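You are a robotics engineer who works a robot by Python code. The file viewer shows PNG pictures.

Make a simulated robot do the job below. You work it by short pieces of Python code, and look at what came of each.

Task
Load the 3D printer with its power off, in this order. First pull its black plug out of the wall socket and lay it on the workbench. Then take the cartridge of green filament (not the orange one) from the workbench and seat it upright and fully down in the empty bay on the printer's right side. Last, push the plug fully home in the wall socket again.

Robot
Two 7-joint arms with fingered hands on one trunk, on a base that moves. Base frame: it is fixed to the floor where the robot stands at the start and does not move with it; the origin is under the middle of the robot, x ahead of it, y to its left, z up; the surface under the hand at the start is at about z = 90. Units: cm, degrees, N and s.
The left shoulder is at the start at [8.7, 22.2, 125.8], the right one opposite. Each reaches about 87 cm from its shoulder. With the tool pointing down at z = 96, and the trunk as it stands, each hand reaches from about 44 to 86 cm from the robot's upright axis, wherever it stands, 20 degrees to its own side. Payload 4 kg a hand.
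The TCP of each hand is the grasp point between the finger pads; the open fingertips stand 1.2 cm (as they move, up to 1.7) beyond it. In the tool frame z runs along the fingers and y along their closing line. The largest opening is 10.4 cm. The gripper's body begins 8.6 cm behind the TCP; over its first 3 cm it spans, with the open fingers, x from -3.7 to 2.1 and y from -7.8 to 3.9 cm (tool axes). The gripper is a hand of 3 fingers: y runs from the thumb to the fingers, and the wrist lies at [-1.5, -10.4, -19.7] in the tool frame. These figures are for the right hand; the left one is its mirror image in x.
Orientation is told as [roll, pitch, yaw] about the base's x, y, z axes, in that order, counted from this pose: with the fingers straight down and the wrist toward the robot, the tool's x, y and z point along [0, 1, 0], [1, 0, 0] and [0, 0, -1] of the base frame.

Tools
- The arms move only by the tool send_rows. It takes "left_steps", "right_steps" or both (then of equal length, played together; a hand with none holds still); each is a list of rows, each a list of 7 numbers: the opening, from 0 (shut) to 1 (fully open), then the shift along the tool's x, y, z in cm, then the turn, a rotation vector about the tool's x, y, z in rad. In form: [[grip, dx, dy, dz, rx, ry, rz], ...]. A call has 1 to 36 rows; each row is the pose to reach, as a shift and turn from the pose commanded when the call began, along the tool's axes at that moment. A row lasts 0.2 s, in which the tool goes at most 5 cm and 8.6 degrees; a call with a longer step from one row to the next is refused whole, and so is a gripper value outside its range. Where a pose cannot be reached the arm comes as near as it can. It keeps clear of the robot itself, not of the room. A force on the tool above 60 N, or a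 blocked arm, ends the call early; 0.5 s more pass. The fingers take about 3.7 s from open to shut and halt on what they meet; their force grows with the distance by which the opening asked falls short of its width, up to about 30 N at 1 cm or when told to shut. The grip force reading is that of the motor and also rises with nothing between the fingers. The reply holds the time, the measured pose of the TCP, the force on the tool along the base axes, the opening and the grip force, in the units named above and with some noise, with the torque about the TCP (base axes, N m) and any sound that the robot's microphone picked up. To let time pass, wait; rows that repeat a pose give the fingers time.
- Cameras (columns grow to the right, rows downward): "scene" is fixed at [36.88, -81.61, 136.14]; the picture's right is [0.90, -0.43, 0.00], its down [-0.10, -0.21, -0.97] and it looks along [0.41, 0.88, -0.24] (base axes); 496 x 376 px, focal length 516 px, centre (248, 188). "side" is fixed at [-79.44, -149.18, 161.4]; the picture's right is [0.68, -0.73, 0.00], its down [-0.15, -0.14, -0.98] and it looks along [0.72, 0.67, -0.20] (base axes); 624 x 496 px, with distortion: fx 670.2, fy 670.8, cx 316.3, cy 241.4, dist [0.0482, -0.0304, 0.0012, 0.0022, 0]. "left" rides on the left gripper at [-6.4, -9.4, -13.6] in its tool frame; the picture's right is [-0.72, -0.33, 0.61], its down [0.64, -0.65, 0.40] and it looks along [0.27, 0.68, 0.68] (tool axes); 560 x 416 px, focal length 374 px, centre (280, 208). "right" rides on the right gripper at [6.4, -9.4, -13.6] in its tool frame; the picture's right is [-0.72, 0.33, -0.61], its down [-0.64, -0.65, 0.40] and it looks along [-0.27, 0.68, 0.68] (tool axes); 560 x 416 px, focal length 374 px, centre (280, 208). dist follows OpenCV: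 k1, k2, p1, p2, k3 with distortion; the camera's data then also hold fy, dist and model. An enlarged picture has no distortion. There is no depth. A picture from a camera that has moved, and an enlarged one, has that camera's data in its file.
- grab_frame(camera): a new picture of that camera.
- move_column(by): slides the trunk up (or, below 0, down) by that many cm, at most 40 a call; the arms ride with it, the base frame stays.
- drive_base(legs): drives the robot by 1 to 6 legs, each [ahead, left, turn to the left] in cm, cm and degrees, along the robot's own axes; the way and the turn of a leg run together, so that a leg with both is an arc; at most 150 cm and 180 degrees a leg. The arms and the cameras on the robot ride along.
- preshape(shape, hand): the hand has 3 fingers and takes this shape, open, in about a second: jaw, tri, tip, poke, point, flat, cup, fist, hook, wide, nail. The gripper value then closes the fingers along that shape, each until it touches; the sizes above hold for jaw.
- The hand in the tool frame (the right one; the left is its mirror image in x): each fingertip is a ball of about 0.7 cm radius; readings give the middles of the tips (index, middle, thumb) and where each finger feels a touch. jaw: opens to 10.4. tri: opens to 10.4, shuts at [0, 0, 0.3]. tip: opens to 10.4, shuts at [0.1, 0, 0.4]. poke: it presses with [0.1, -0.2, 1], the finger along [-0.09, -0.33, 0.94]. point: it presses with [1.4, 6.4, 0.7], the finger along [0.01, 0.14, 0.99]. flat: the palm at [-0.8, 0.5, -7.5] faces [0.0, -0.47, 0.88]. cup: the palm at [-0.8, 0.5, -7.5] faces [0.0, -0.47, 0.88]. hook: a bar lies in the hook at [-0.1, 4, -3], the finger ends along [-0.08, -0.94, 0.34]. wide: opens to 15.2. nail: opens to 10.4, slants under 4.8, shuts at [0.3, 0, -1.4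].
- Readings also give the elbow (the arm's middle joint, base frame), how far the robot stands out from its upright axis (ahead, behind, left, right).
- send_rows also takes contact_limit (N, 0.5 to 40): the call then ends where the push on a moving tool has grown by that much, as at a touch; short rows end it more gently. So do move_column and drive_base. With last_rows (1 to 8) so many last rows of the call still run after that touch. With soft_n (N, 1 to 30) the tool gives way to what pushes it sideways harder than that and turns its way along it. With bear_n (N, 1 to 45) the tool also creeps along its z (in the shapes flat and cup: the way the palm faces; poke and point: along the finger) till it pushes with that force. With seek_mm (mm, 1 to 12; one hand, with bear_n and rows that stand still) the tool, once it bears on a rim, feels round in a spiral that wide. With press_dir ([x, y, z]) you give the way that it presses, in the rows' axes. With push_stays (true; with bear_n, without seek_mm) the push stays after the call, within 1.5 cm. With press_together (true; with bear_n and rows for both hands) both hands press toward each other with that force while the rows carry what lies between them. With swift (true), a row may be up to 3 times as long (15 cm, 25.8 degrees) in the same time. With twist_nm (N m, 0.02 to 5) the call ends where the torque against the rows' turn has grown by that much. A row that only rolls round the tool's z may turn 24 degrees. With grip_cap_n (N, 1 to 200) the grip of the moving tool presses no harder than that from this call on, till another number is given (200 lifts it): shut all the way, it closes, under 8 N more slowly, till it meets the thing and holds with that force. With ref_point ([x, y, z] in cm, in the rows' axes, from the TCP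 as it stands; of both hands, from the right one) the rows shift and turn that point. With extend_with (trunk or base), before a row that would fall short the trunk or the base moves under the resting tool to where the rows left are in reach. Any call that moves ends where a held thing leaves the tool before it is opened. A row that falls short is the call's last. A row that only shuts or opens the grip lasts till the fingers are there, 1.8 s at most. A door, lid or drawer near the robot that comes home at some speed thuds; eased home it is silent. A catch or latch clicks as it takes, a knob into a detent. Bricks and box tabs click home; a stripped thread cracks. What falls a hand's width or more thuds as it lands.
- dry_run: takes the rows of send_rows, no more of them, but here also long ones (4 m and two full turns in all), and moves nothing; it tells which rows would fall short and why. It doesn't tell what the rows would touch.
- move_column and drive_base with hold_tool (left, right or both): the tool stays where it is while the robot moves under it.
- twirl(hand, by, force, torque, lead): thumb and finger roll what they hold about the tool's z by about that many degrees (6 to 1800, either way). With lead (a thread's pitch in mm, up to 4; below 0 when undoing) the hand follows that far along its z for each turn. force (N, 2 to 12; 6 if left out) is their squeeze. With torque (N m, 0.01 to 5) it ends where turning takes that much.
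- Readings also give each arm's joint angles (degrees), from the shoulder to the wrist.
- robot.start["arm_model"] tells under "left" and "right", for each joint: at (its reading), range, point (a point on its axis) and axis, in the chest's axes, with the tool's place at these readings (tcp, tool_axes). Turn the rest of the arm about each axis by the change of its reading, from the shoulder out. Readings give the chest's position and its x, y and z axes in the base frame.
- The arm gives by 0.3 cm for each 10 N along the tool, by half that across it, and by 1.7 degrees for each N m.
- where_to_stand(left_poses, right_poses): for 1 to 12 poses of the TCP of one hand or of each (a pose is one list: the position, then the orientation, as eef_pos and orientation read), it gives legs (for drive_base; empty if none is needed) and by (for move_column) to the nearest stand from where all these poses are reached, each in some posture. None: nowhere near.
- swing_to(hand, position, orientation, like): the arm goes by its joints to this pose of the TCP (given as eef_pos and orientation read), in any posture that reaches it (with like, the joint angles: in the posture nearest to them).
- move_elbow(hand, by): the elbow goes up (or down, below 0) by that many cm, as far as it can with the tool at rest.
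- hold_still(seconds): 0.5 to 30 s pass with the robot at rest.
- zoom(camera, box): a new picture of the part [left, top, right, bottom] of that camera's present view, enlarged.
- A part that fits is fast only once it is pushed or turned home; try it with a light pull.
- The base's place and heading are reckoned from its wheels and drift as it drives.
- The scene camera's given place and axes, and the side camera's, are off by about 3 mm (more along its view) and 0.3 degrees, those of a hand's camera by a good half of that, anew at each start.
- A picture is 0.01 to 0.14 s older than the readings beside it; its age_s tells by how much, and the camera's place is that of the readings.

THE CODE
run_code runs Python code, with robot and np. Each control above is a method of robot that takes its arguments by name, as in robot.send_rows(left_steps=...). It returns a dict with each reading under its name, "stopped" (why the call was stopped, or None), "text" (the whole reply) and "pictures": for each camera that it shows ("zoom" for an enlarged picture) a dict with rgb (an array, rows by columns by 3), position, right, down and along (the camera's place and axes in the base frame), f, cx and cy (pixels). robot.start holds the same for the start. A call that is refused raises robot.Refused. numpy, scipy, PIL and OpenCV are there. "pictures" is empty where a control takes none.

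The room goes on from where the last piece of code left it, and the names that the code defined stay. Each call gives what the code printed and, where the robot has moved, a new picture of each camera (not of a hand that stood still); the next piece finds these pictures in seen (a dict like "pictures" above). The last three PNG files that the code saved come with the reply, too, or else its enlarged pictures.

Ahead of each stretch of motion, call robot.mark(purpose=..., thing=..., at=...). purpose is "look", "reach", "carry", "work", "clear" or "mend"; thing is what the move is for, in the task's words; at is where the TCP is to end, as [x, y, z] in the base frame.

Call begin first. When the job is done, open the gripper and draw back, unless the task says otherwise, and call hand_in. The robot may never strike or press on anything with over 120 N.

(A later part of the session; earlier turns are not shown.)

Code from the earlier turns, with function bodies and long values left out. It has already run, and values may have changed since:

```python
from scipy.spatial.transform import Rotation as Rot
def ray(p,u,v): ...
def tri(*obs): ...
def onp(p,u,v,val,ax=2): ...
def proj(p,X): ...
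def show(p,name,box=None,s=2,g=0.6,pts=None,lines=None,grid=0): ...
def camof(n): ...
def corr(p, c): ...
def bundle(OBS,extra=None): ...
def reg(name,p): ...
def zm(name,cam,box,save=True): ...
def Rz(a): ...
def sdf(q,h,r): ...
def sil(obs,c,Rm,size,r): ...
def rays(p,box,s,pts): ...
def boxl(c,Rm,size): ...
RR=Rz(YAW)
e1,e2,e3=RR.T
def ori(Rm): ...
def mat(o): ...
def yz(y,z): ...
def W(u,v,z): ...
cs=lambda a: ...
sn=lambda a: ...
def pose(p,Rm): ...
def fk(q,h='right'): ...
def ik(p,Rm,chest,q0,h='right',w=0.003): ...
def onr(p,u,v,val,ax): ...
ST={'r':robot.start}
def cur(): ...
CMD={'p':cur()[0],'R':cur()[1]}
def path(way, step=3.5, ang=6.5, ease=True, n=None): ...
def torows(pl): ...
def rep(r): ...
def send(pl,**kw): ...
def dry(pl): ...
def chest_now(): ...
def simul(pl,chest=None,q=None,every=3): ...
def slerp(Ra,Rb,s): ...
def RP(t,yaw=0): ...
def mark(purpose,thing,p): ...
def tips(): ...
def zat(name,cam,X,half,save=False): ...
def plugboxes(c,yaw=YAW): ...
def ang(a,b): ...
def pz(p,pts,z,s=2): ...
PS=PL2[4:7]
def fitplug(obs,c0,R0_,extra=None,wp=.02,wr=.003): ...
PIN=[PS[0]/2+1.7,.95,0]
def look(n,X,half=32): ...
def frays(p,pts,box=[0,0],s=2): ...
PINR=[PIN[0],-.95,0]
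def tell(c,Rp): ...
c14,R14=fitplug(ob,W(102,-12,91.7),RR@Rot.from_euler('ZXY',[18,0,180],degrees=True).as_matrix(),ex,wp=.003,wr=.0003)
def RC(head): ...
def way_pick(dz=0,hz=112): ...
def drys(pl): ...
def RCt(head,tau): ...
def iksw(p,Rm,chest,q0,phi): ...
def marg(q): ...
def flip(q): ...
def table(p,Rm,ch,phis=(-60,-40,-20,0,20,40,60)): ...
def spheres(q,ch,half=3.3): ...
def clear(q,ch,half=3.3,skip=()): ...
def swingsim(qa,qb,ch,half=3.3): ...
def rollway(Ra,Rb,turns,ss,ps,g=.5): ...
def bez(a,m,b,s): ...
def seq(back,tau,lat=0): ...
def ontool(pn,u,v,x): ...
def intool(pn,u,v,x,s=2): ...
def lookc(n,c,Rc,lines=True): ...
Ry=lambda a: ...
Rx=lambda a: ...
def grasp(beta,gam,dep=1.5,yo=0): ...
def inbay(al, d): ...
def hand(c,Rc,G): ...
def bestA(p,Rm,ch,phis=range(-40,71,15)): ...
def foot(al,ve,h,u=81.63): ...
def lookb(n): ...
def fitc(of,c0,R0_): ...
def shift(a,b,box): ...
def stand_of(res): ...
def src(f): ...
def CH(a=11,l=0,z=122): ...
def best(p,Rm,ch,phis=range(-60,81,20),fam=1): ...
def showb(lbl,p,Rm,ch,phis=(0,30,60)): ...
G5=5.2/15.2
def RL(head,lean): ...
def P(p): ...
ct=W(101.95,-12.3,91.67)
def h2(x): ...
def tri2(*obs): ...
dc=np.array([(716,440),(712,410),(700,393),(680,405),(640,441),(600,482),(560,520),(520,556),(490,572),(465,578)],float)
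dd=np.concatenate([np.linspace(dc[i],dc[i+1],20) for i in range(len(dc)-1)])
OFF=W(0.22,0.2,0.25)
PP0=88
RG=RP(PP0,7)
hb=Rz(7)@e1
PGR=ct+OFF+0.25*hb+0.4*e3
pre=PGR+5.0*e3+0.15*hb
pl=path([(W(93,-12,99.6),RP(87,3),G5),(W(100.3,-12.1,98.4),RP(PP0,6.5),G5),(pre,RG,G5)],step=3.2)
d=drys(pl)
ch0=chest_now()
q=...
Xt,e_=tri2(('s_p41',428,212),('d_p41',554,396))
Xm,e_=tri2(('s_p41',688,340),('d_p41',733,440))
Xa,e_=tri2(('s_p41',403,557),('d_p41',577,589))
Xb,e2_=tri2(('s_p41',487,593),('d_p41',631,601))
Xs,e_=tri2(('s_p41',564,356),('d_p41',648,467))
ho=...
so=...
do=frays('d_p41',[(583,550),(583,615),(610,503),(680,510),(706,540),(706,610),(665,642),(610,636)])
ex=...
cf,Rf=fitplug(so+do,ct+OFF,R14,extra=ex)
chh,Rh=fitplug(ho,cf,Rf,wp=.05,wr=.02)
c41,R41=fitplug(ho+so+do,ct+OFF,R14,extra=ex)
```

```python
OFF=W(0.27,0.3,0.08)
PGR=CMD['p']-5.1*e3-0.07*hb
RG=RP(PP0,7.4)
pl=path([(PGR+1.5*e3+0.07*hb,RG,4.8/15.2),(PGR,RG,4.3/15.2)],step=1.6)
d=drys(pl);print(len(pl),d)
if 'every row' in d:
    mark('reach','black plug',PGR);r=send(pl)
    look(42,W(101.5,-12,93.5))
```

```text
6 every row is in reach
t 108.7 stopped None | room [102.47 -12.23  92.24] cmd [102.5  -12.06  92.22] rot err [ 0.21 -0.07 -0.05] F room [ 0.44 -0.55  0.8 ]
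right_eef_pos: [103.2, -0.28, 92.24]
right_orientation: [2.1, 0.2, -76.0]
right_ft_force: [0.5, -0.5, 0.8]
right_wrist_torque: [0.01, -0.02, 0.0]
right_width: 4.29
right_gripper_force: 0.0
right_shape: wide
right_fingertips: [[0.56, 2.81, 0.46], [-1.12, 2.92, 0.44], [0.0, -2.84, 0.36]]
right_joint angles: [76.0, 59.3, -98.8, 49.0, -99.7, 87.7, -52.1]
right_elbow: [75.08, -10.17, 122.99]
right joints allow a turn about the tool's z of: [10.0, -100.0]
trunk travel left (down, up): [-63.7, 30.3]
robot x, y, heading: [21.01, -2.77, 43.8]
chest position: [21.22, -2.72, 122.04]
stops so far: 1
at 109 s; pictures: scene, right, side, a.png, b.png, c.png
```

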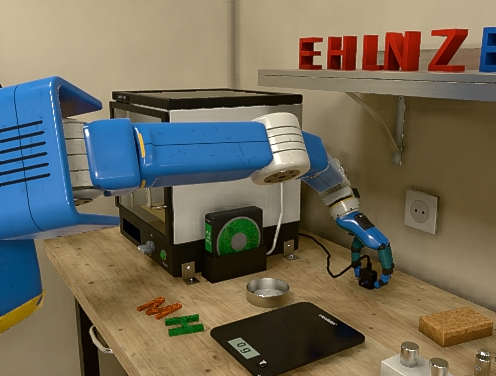

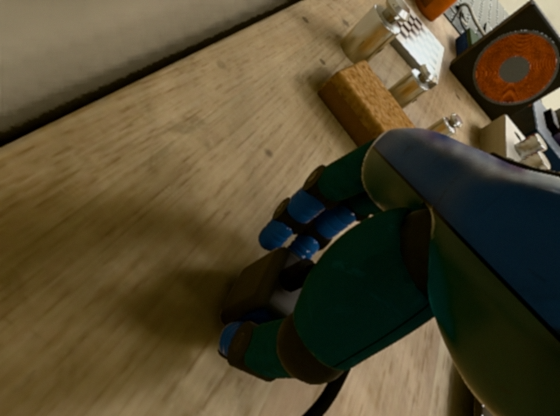

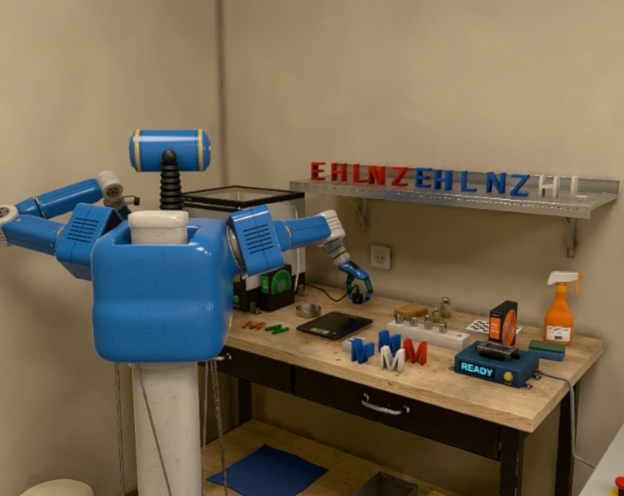

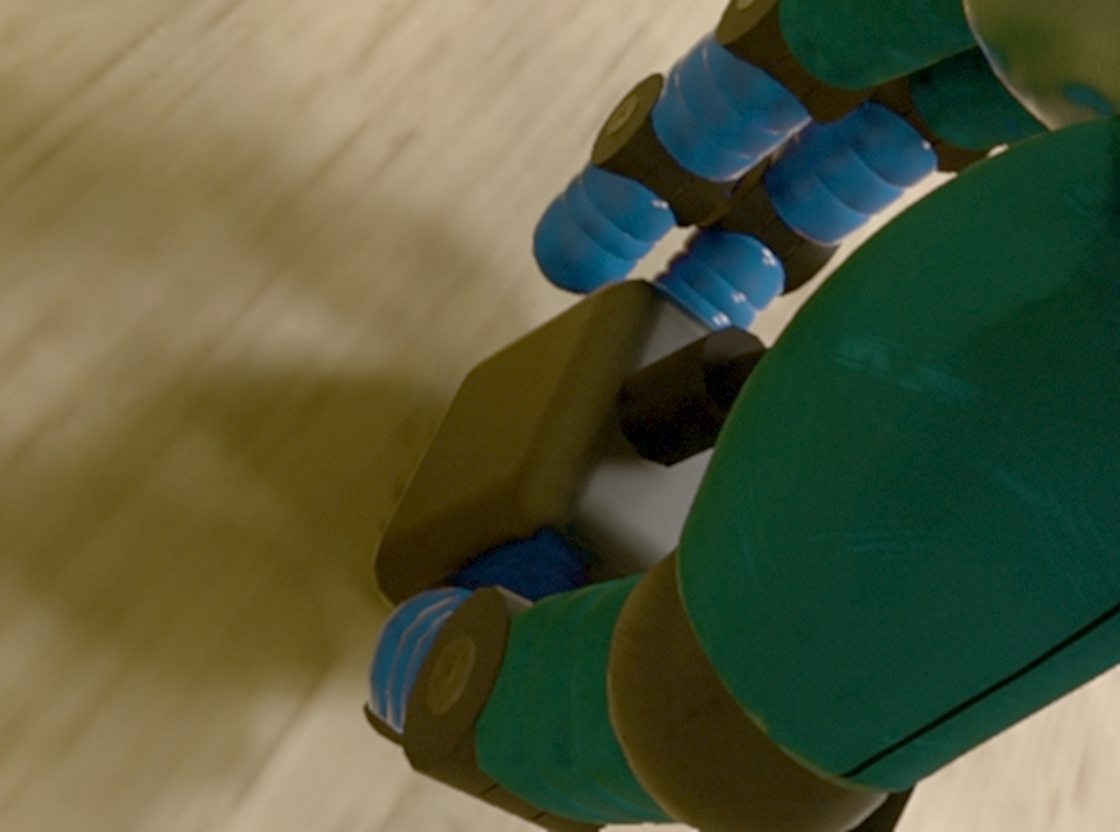

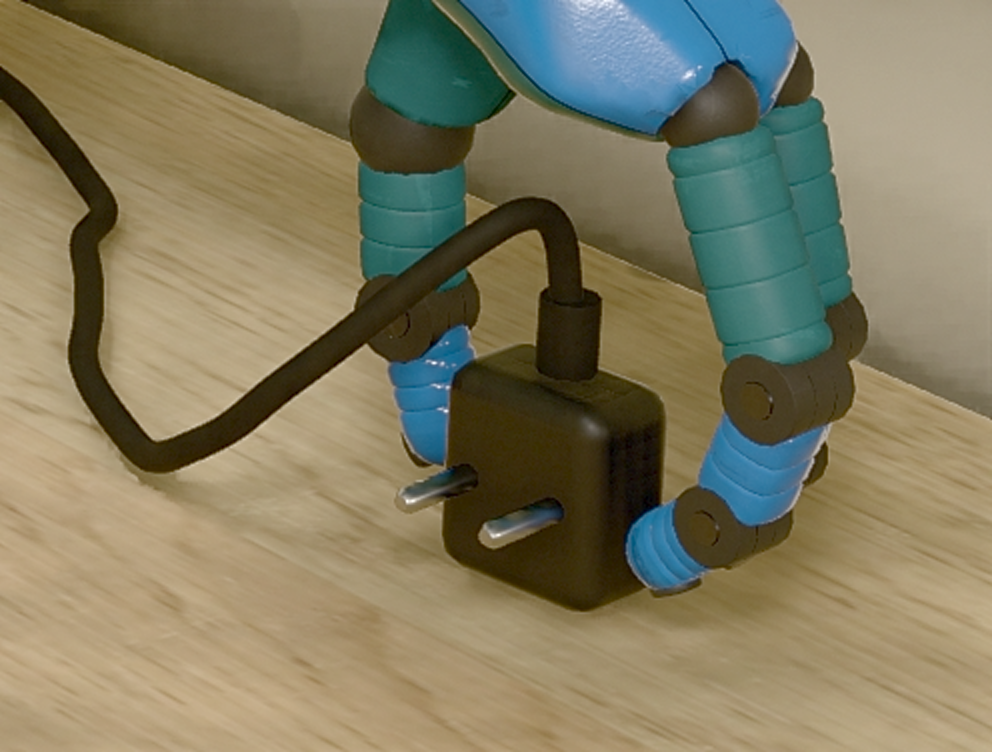

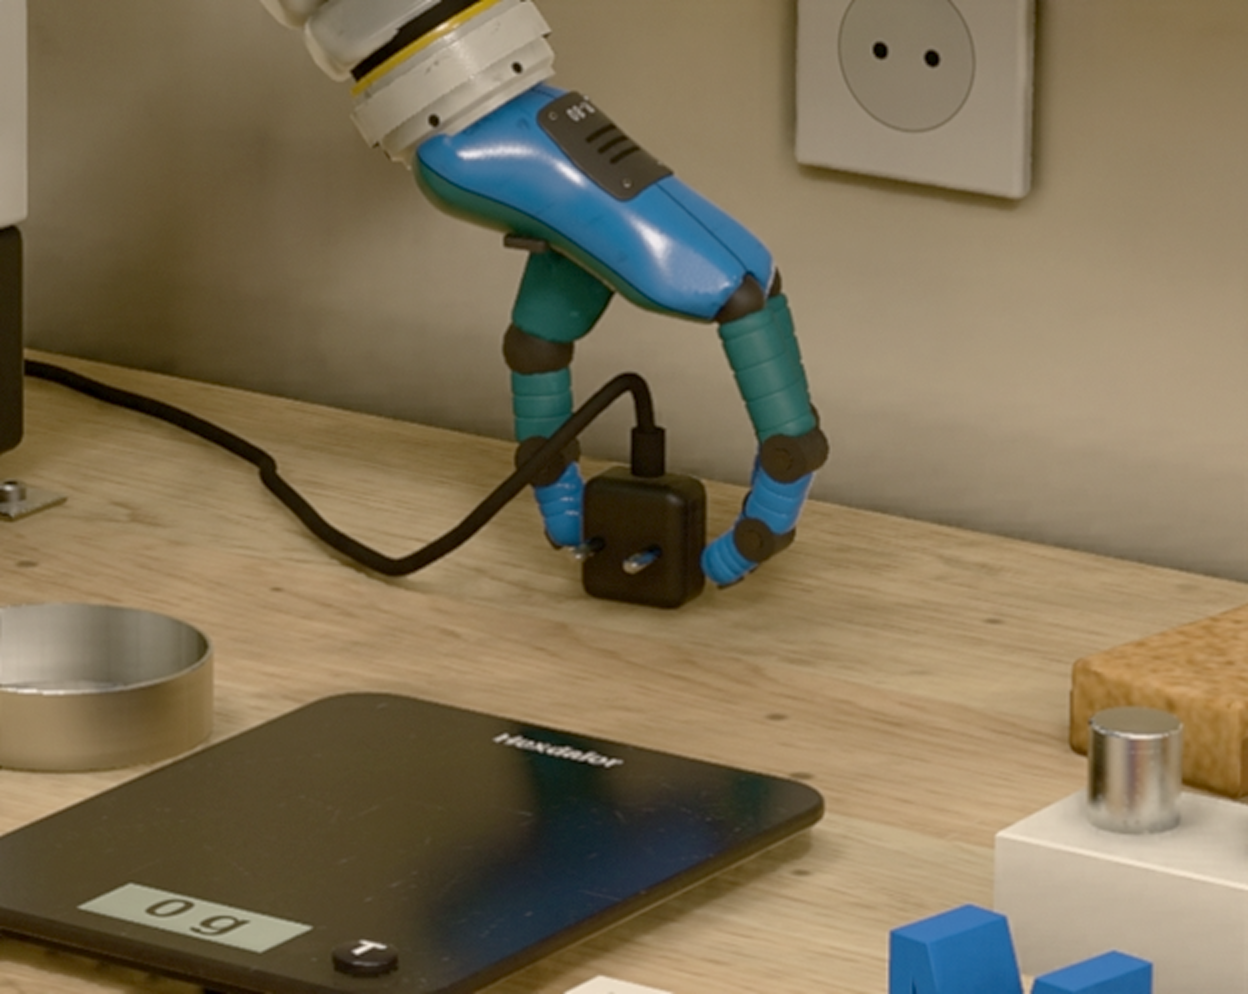

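```python
ho=rays('r_p42',[0,0],2,[(635,280),(570,310),(510,347),(467,377),(430,447),(395,513),(375,565),(385,598),(680,303)])
so=frays('s_p42',[(447,430),(443,530),(463,366),(515,346),(630,384),(664,420),(662,490),(620,597),(580,610),(505,586),(455,564)])
do=frays('d_p42',[(584,510),(583,580),(612,467),(680,474),(706,505),(704,588),(665,607),(610,601)])
ex=[(frays('s_p42',[(406,499)])[0],PIN),(frays('s_p42',[(492,535)])[0],PINR),(frays('d_p42',[(578,552)])[0],PIN),(frays('d_p42',[(631,565)])[0],PINR)]
cf,Rf=fitplug(so+do,c41,R41,extra=ex);tell(cf,Rf)
chh,Rh=fitplug(ho,cf,Rf,wp=.05,wr=.02);tell(chh,Rh)
c42,R42=fitplug(ho+so+do,c41,R41,extra=ex);tell(c42,R42)
Xm,e_=tri2(('s_p42',667,548),('d_p42',723,563));print('middle',Xm@RR,e_,(tips()[1]-Xm)@RR,(Xm+OFF-cf)@Rf)
```

```text
res [ 0.02 -0.03 -0.   -0.01 -0.07 -0.02  0.03 -0.02 -0.05  0.01  0.    0.
 -0.01 -0.01 -0.03 -0.03 -0.   -0.07  0.01 -0.   -0.   -0.   -0.   -0.
  0.   -0.    0.   -0.   -0.    0.01  0.02 -0.05  0.03 -0.08  0.04 -0.02
  0.05]
centre [101.93 -12.23  91.86] pins [array([ 98.92, -11.67,  91.91]), array([ 99.17, -13.55,  91.91])] top edge [array([100.48, -10.71,  89.88]), array([100.92, -14.08,  89.88])] ypr [   7.48    0.   -178.99]
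in tool [-0.56 -0.06  0.36] tips in plug [[-1.11 -2.88  0.05]
 [ 0.56 -2.98  0.12]
 [-0.56  2.77 -0.04]]
res [-0.   -0.    0.   -0.   -0.    0.01 -0.    0.    0.   -0.    0.01 -0.
  0.   -0.01  0.  ]
centre [101.89 -12.02  91.81] pins [array([ 98.89, -11.44,  91.85]), array([ 99.13, -13.33,  91.85])] top edge [array([100.46, -10.49,  89.82]), array([100.89, -13.86,  89.83])] ypr [   7.34   -0.16 -179.26]
in tool [-0.57 -0.29  0.41] tips in plug [[-1.13 -3.1   0.02]
 [ 0.55 -3.21  0.08]
 [-0.56  2.55 -0.09]]
res [-0.14 -0.12 -0.1  -0.05 -0.03 -0.01  0.05  0.11 -0.1  -0.02 -0.08 -0.01
  0.   -0.05  0.01  0.07 -0.02 -0.05 -0.02 -0.04 -0.05 -0.06 -0.    0.
  0.02  0.04 -0.1  -0.03 -0.   -0.   -0.   -0.   -0.    0.   -0.02  0.01
 -0.   -0.01  0.02  0.03 -0.08  0.05 -0.09  0.02 -0.    0.06]
centre [101.95 -12.15  91.81] pins [array([ 98.94, -11.62,  91.89]), array([ 99.21, -13.5 ,  91.9 ])] top edge [array([100.47, -10.66,  89.83]), array([100.94, -14.02,  89.85])] ypr [   8.05   -0.34 -178.29]
in tool [-0.52 -0.14  0.41] tips in plug [[-1.05 -2.96  0.  ]
 [ 0.63 -3.05  0.1 ]
 [-0.55  2.69 -0.12]]
middle [101.71 -15.33  91.44] [0.02 0.02] [0.04 0.07 0.31] [ 0.3  -2.78  0.34]
at 109 s; pictures: none, as the robot has not moved
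```

```python
PGR=CMD['p']-0.26*hb+0.1*e2+0.08*e3
mark('reach','black plug',PGR)
r=send([(PGR,RG,4.3/15.2),(PGR,RG,3.9/15.2),(PGR,RG,0.0)],grip_cap_n=14)
look(43,W(101.5,-12,93.5))
```

```text
t 110.3 stopped None | room [102.23 -12.17  92.31] cmd [102.24 -11.99  92.3 ] rot err [ 0.21 -0.07  0.05] F room [ 0.54  0.34 -0.6 ]
right_eef_pos: [102.95, -0.25, 92.31]
right_orientation: [2.1, 0.2, -75.9]
right_ft_force: [0.5, 0.4, -0.6]
right_mean force: [0.1, -0.06, 0.22]
right_wrist_torque: [-0.04, -0.03, 0.01]
right_width: 3.13
right_gripper_force: 14.3
right_shape: wide
right_fingertips: [[0.56, 2.37, 0.4], [-1.07, 2.32, 0.35], [0.04, -2.23, 0.25]]
right_touch: [[0.6, 1.72, 0.42], [-1.06, 1.83, 0.41], [-0.06, -1.75, 0.28]]
right_joint angles: [76.2, 59.9, -98.8, 50.6, -99.8, 88.0, -51.3]
right_elbow: [74.74, -10.25, 123.02]
right joints allow a turn about the tool's z of: [20.0, -100.0]
trunk travel left (down, up): [-63.7, 30.3]
robot x, y, heading: [21.01, -2.77, 43.8]
chest position: [21.23, -2.72, 122.04]
stops so far: 1
at 110 s; pictures: scene, right, side, a.png, b.png, c.png
```

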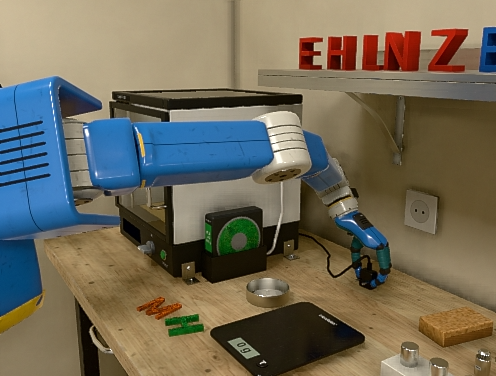

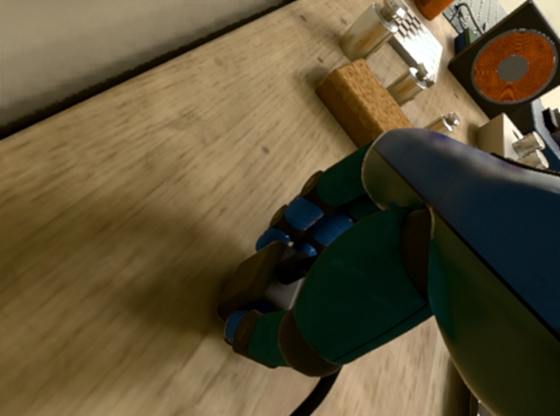

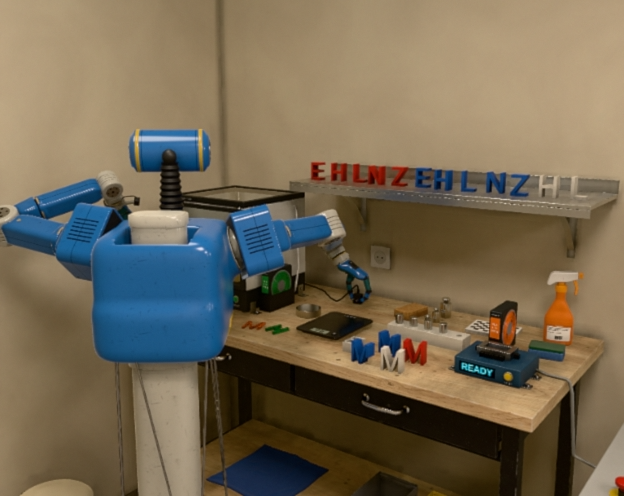

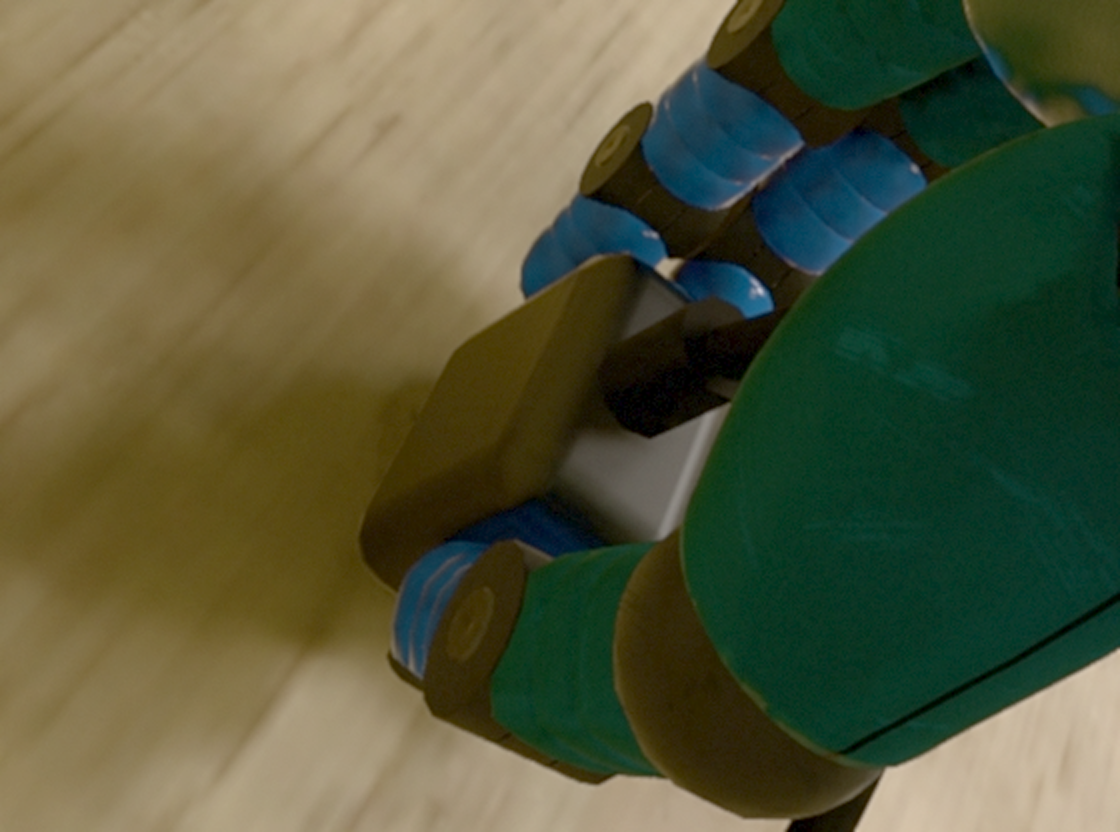

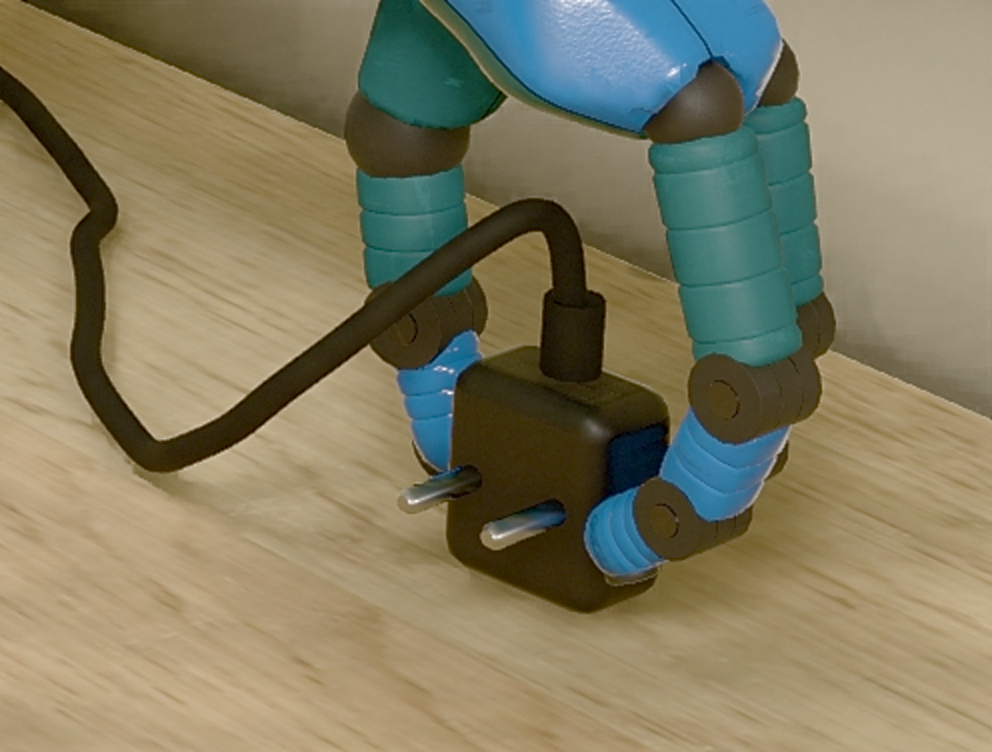

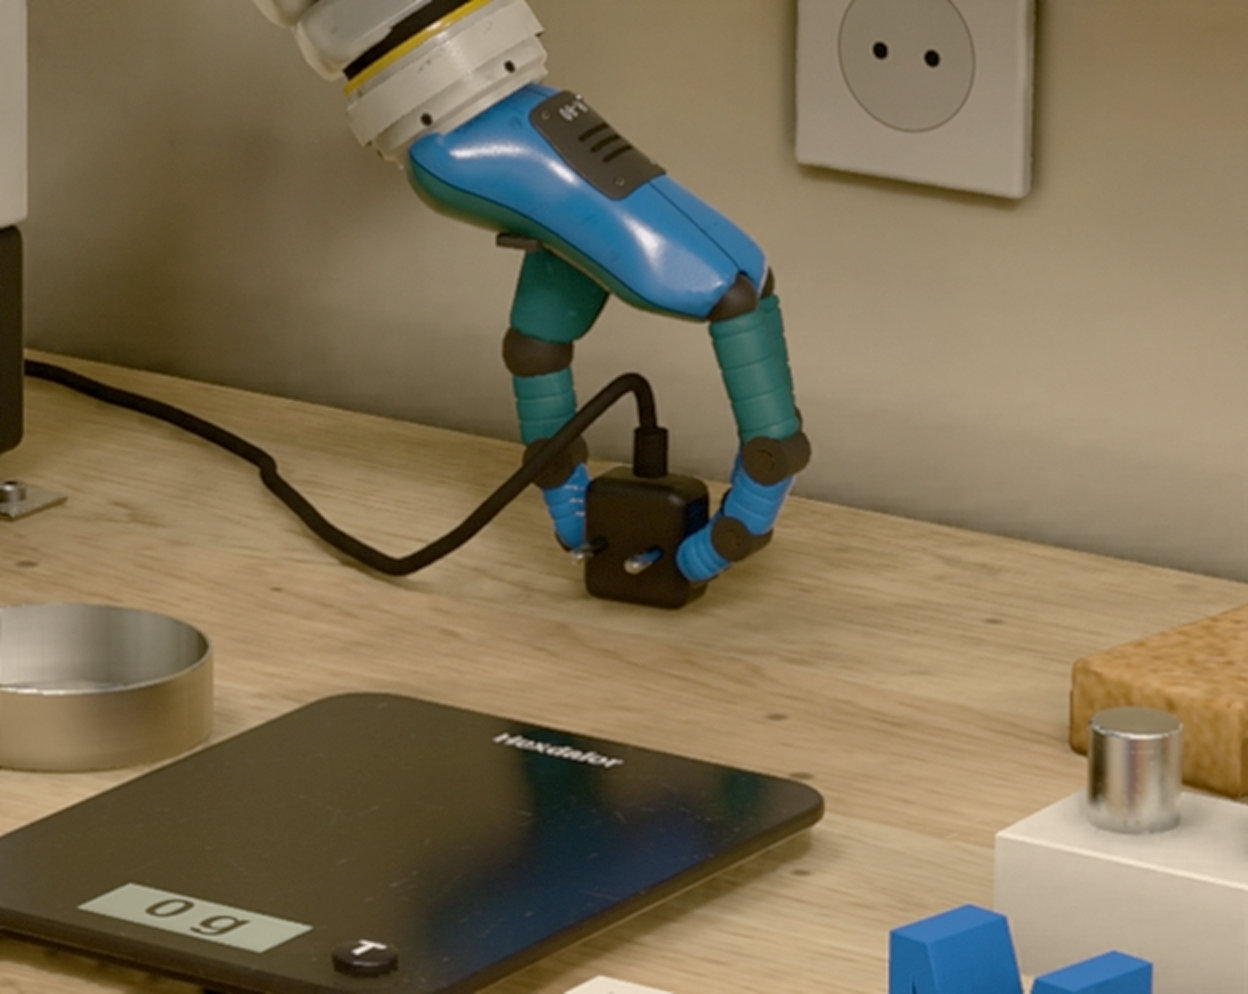

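```python
ho=rays('r_p43',[0,0],2,[(612,254),(555,283),(495,322),(455,353),(417,423),(380,490),(360,540),(372,572),(660,277)])
so=frays('s_p43',[(451,430),(447,530),(467,368),(519,347),(634,385),(668,420),(622,598),(584,611),(509,587),(459,565)])
do=frays('d_p43',[(587,510),(586,580),(614,468),(682,475),(709,503),(667,607),(612,602)])
ex=[(frays('s_p43',[(410,501)])[0],PIN),(frays('s_p43',[(494,536)])[0],PINR),(frays('d_p43',[(580,553)])[0],PIN),(frays('d_p43',[(634,565)])[0],PINR)]
c43,R43=fitplug(ho+so+do,c42,R42,extra=ex);tell(c43,R43)
def Rplug(th,yaw): return Rz(yaw)@RR@Ry(th)
print(np.degrees(Rot.from_matrix(Rplug(180,7.4).T@R43).as_rotvec()))
PV=np.array([-0.1,0,0.33])
def piv(X,Pp,yaw): 
    Rm=RP(Pp,yaw);return (X-Rm@PV,Rm,0.)
for (u,v,yw) in [(91,-13,20),(91,-13,28),(90,-12,20),(90,-12,28),(92,-14,35),(89.5,-12.5,12)]:
    X=W(u,v,92.3)
    pl=path([piv((X+PGR)/2+1.2*e3,65,(yw+7)/2),piv(X,43,yw)],ang=8,ease=False)
    n0=len(pl)
    Ps=list(range(50,120,8))+list(range(120,148,3))
    pl+= [piv(X,a,yw) for a in Ps]
    tx=robot.dry_run(right_steps=torows(pl))['text'].split('\n')[0]
    import re
    m=re.search(r'row (\d+)',tx)
    print(u,v,yw,n0,Ps[int(m.group(1))-1-n0] if m else None,tx[:200])
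```

```text
res [-0.12 -0.09 -0.07 -0.05 -0.04 -0.01  0.06  0.1  -0.11 -0.02 -0.07 -0.03
  0.   -0.05  0.01 -0.04 -0.05 -0.02 -0.05 -0.07 -0.08 -0.02 -0.02  0.05
 -0.11 -0.01  0.   -0.   -0.   -0.   -0.    0.   -0.02  0.02  0.01  0.02
  0.    0.03 -0.07  0.05 -0.07  0.    0.01  0.04]
centre [102.01 -12.19  91.79] pins [array([ 99.  , -11.66,  91.86]), array([ 99.27, -13.54,  91.87])] top edge [array([100.53, -10.7 ,  89.81]), array([101.01, -14.06,  89.83])] ypr [   8.04   -0.32 -178.38]
in tool [-0.24 -0.    0.51] tips in plug [[-0.77 -2.38 -0.14]
 [ 0.86 -2.32 -0.09]
 [-0.28  2.22 -0.3 ]]
[ 0.33  1.62 -0.64]
91 -13 20 6 141 right hand would fall short: row 23, 24, 25 (row 23: joint 6 at its end (1 is at the shoulder); short by 0.1 cm and 3.0 degrees; no clear posture reaches the last pose from here; it does with the base
91 -13 28 7 147 right hand would fall short: row 26 (row 26: joint 6 at its end (1 is at the shoulder); short by 0.2 cm and 3.0 degrees; the last pose is in reach with the trunk moved by -5.0 cm; with extend_with the
90 -12 20 6 144 right hand would fall short: row 24, 25 (row 24: joint 6 at its end (1 is at the shoulder); short by 0.2 cm and 4.0 degrees; the last pose is in reach with the trunk moved by -15.0 cm; with extend_wit
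90 -12 28 7 None every row is in reach
92 -14 35 7 147 right hand would fall short: row 7 (row 7: joint 5 at its end (1 is at the shoulder); short by 0.5 cm and 2.0 degrees; another posture of the arm reaches the last pose; with extend_with the robot look
89.5 -12.5 12 6 141 right hand would fall short: row 23, 24, 25 (row 23: joint 6 at its end (1 is at the shoulder); short by 0.1 cm and 4.0 degrees; no clear posture reaches the last pose from here; it does with the base
at 110 s; pictures: scene, side
```

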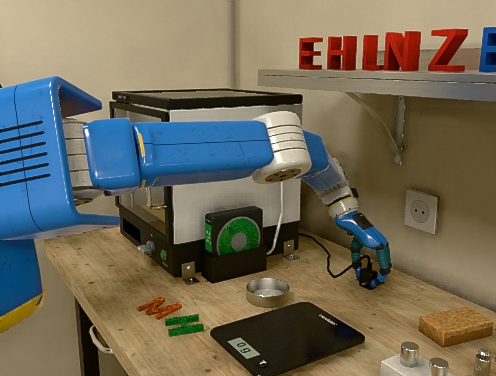

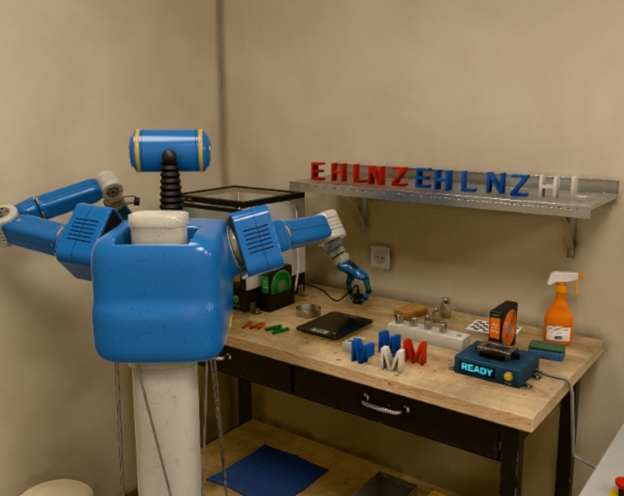

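```python
zat('s_c44','scene',W(101,0,92),50);zat('d_c44','side',W(101,0,92),42)
show('s_c44','a');show('d_c44','b',g=.7)
print(tri2(('s_p41',95,280),('d_p41',267,502))[0]@RR,tri2(('s_p41',155,515),('d_p41',398,602))[0]@RR,tri2(('s_p41',527,272),('d_p41',629,416))[0]@RR)
```

```text
[105.97   4.85  90.04] [98.74 -5.34 90.21] [101.08 -12.25  96.85]
at 110 s; pictures: a.png, b.png
```

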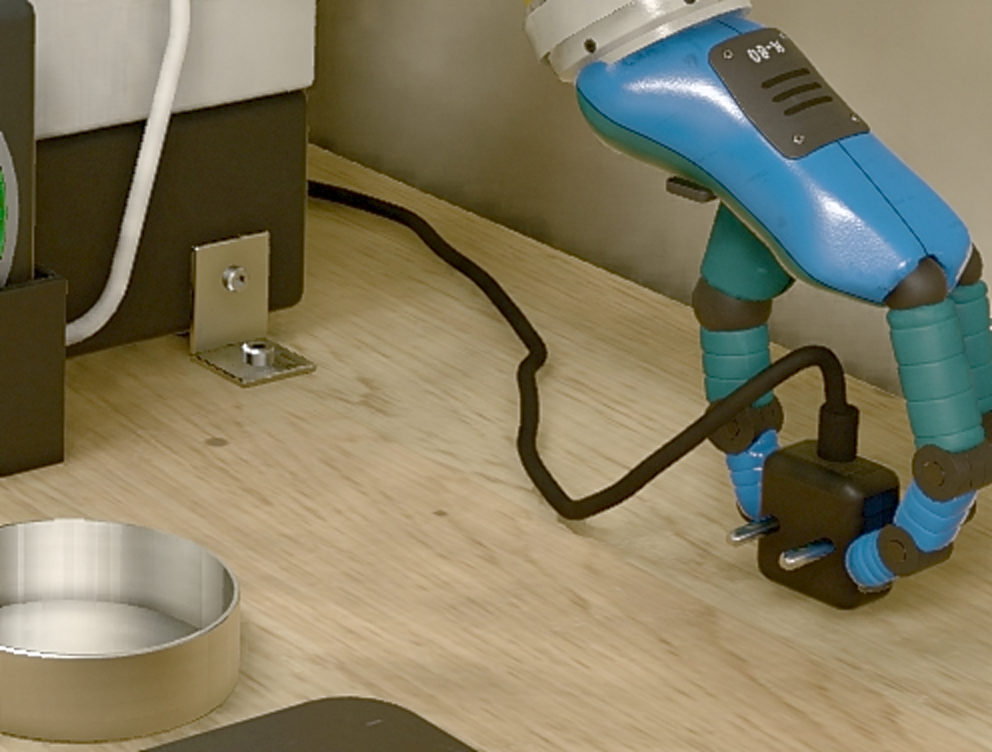

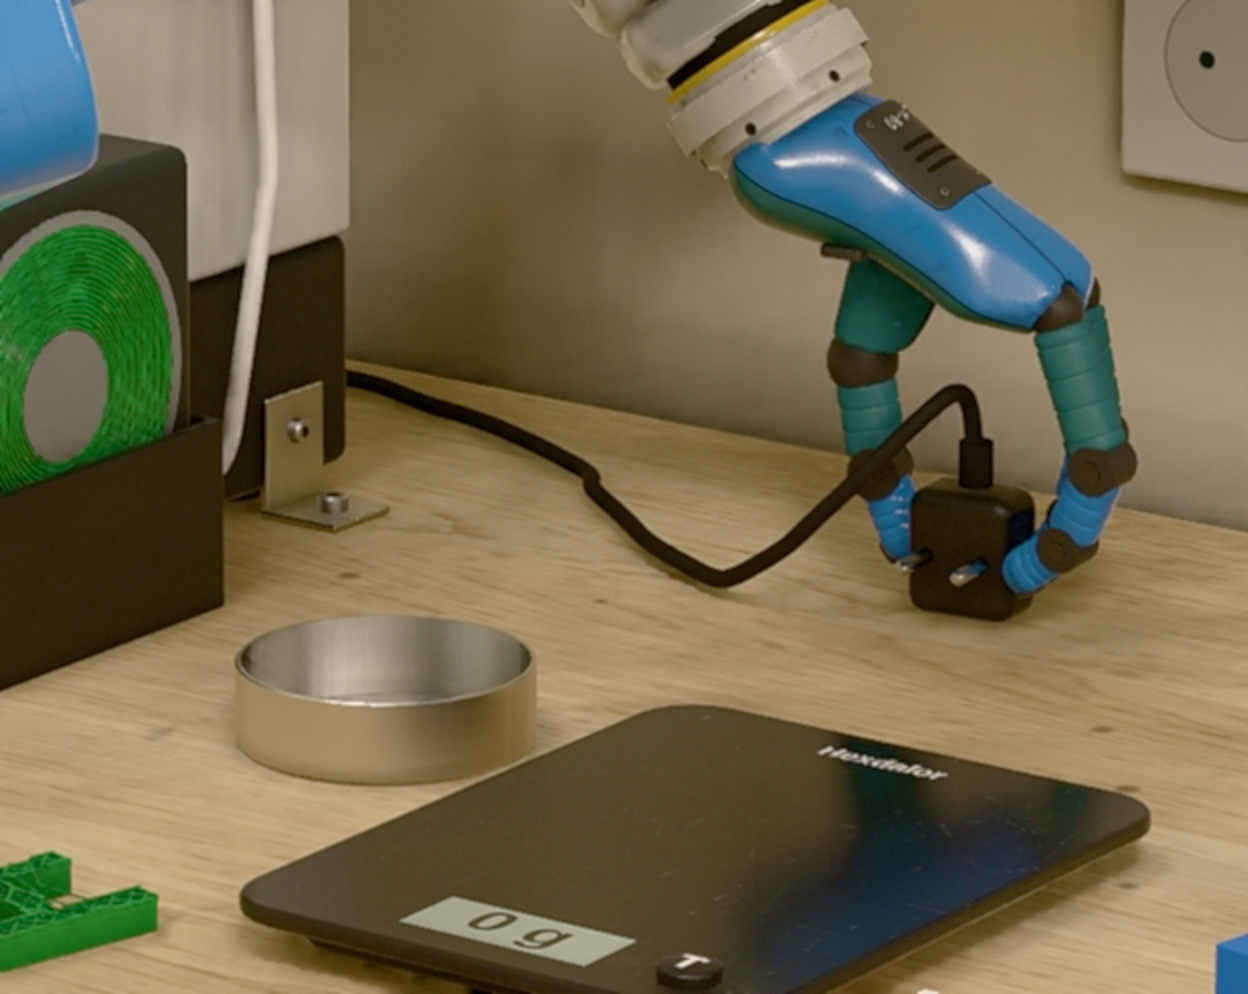

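```python
X0=CMD['p']+CMD['R']@PV;print(X0@RR)
YW=19;XS=W(90.5,-11.2,92.3)
pl=path([piv(X0+0.65*e3-0.7*e1,85,8),piv((X0+XS)/2+0.7*e3,64,13.5),piv(XS+0.2*e3,43,YW)],step=2,ang=6.5)
d=drys(pl);print(len(pl),d)
q=np.array(ST['r']['right_joint angles']);ch0=chest_now()
pl2=pl+[piv(XS,a,YW) for a in range(49,140,8)]
print(drys(pl2))
for i,(p,Rm,g) in enumerate(pl2):
    q,e,pts=ik(p,Rm,ch0,q)
    if i%2: print(i,np.round(q),round(e,2),np.round(pts[[3,5]]@RR).tolist(),np.round(p@RR,1),clear(q,ch0,2.4,skip=('plug','bracket','bench')))
if 'every row' in d:
    mark('mend','black plug',pl[-1][0]);r=send(pl)
    look(45,XS+1.5*e3)
```

```text
[102.15 -12.    91.97]
10 every row is in reach
every row is in reach
1 [  77.   66. -100.   65. -104.   86.  -40.] 0.0 [[73.0, -22.0, 125.0], [95.0, -2.0, 112.0]] [100.8 -12.   93. ] [('shelf', 6.1), ('printer', 7.9), ('wall', 8.5)]
3 [  78.   75. -101.   86. -115.   83.  -23.] 0.0 [[72.0, -26.0, 127.0], [88.0, -3.0, 111.0]] [ 98.1 -11.8  93.2] [('shelf', 6.5), ('printer', 8.8), ('scale', 10.4)]
5 [  76.   80. -102.  102. -128.   82.   -6.] 0.0 [[71.0, -29.0, 127.0], [82.0, -4.0, 110.0]] [ 95.2 -11.5  93.2] [('scale', 7.0), ('shelf', 7.3), ('printer', 9.9)]
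7 [  73.   82. -104.  114. -143.   85.    9.] 0.0 [[70.0, -31.0, 126.0], [76.0, -6.0, 107.0]] [ 92.1 -11.4  93. ] [('scale', 4.1), ('shelf', 8.1), ('bay', 11.0)]
9 [  71.   82. -106.  118. -152.   88.   17.] 0.0 [[70.0, -31.0, 126.0], [72.0, -6.0, 105.0]] [ 90.3 -11.3  92.8] [('scale', 2.4), ('shelf', 8.4), ('bay', 10.6)]
11 [  74.   83. -104.  114. -136.   85.    2.] 0.0 [[70.0, -31.0, 127.0], [76.0, -5.0, 108.0]] [ 90.4 -11.2  92.6] [('scale', 3.0), ('shelf', 8.1), ('printer', 10.9)]
13 [  78.   81. -101.  106. -120.   85.  -17.] 0.0 [[71.0, -29.0, 128.0], [80.0, -4.0, 111.0]] [ 90.5 -11.2  92.6] [('scale', 3.8), ('shelf', 7.4), ('printer', 9.3)]
15 [  79.   76. -100.   93. -106.   90.  -35.] 0.0 [[72.0, -27.0, 127.0], [85.0, -2.0, 112.0]] [ 90.6 -11.2  92.6] [('scale', 3.8), ('shelf', 6.6), ('printer', 7.5)]
17 [ 78.  68. -99.  77. -96.  98. -53.] 0.0 [[73.0, -23.0, 126.0], [91.0, -0.0, 112.0]] [ 90.7 -11.1  92.6] [('scale', 3.9), ('printer', 5.7), ('shelf', 6.1)]
19 [  77.   57. -100.   56.  -91.  107.  -72.] 0.0 [[73.0, -18.0, 123.0], [96.0, 2.0, 110.0]] [ 90.7 -11.1  92.5] [('printer', 4.0), ('scale', 4.0), ('shelf', 7.0)]
21 [  75.   33. -139.   12.  -60.  112. -105.] 0.31 [[71.0, -7.0, 116.0], [100.0, 3.0, 107.0]] [ 90.8 -11.1  92.5] [('printer', 2.6), ('scale', 3.8), ('wall', 9.8)]
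t 112.9 stopped None | room [ 90.25 -11.43  92.83] cmd [ 90.34 -11.26  92.8 ] rot err [0.06 0.13 0.05] F room [ 0.81  0.91 -1.  ]
right_eef_pos: [90.97, -0.9, 92.83]
right_orientation: [46.9, 0.1, -64.3]
right_ft_force: [0.7, 1.0, -1.0]
right_wrist_torque: [-0.02, 0.0, -0.06]
right_width: 3.01
right_gripper_force: 14.0
right_shape: wide
right_fingertips: [[0.59, 2.19, 0.34], [-1.07, 2.32, 0.35], [-0.12, -2.33, 0.29]]
right_touch: [[0.54, 1.81, 0.42], [-1.1, 1.8, 0.4], [-0.09, -1.88, 0.4]]
right_joint angles: [73.2, 82.6, -108.9, 119.6, -151.2, 87.9, 18.8]
right_elbow: [73.05, -22.6, 126.46]
right joints allow a turn about the tool's z of: [160.0, -20.0]
trunk travel left (down, up): [-63.7, 30.3]
robot x, y, heading: [21.01, -2.77, 43.8]
chest position: [21.2, -2.75, 122.04]
stops so far: 1
at 113 s; pictures: scene, right, side, a.png, b.png, c.png
```

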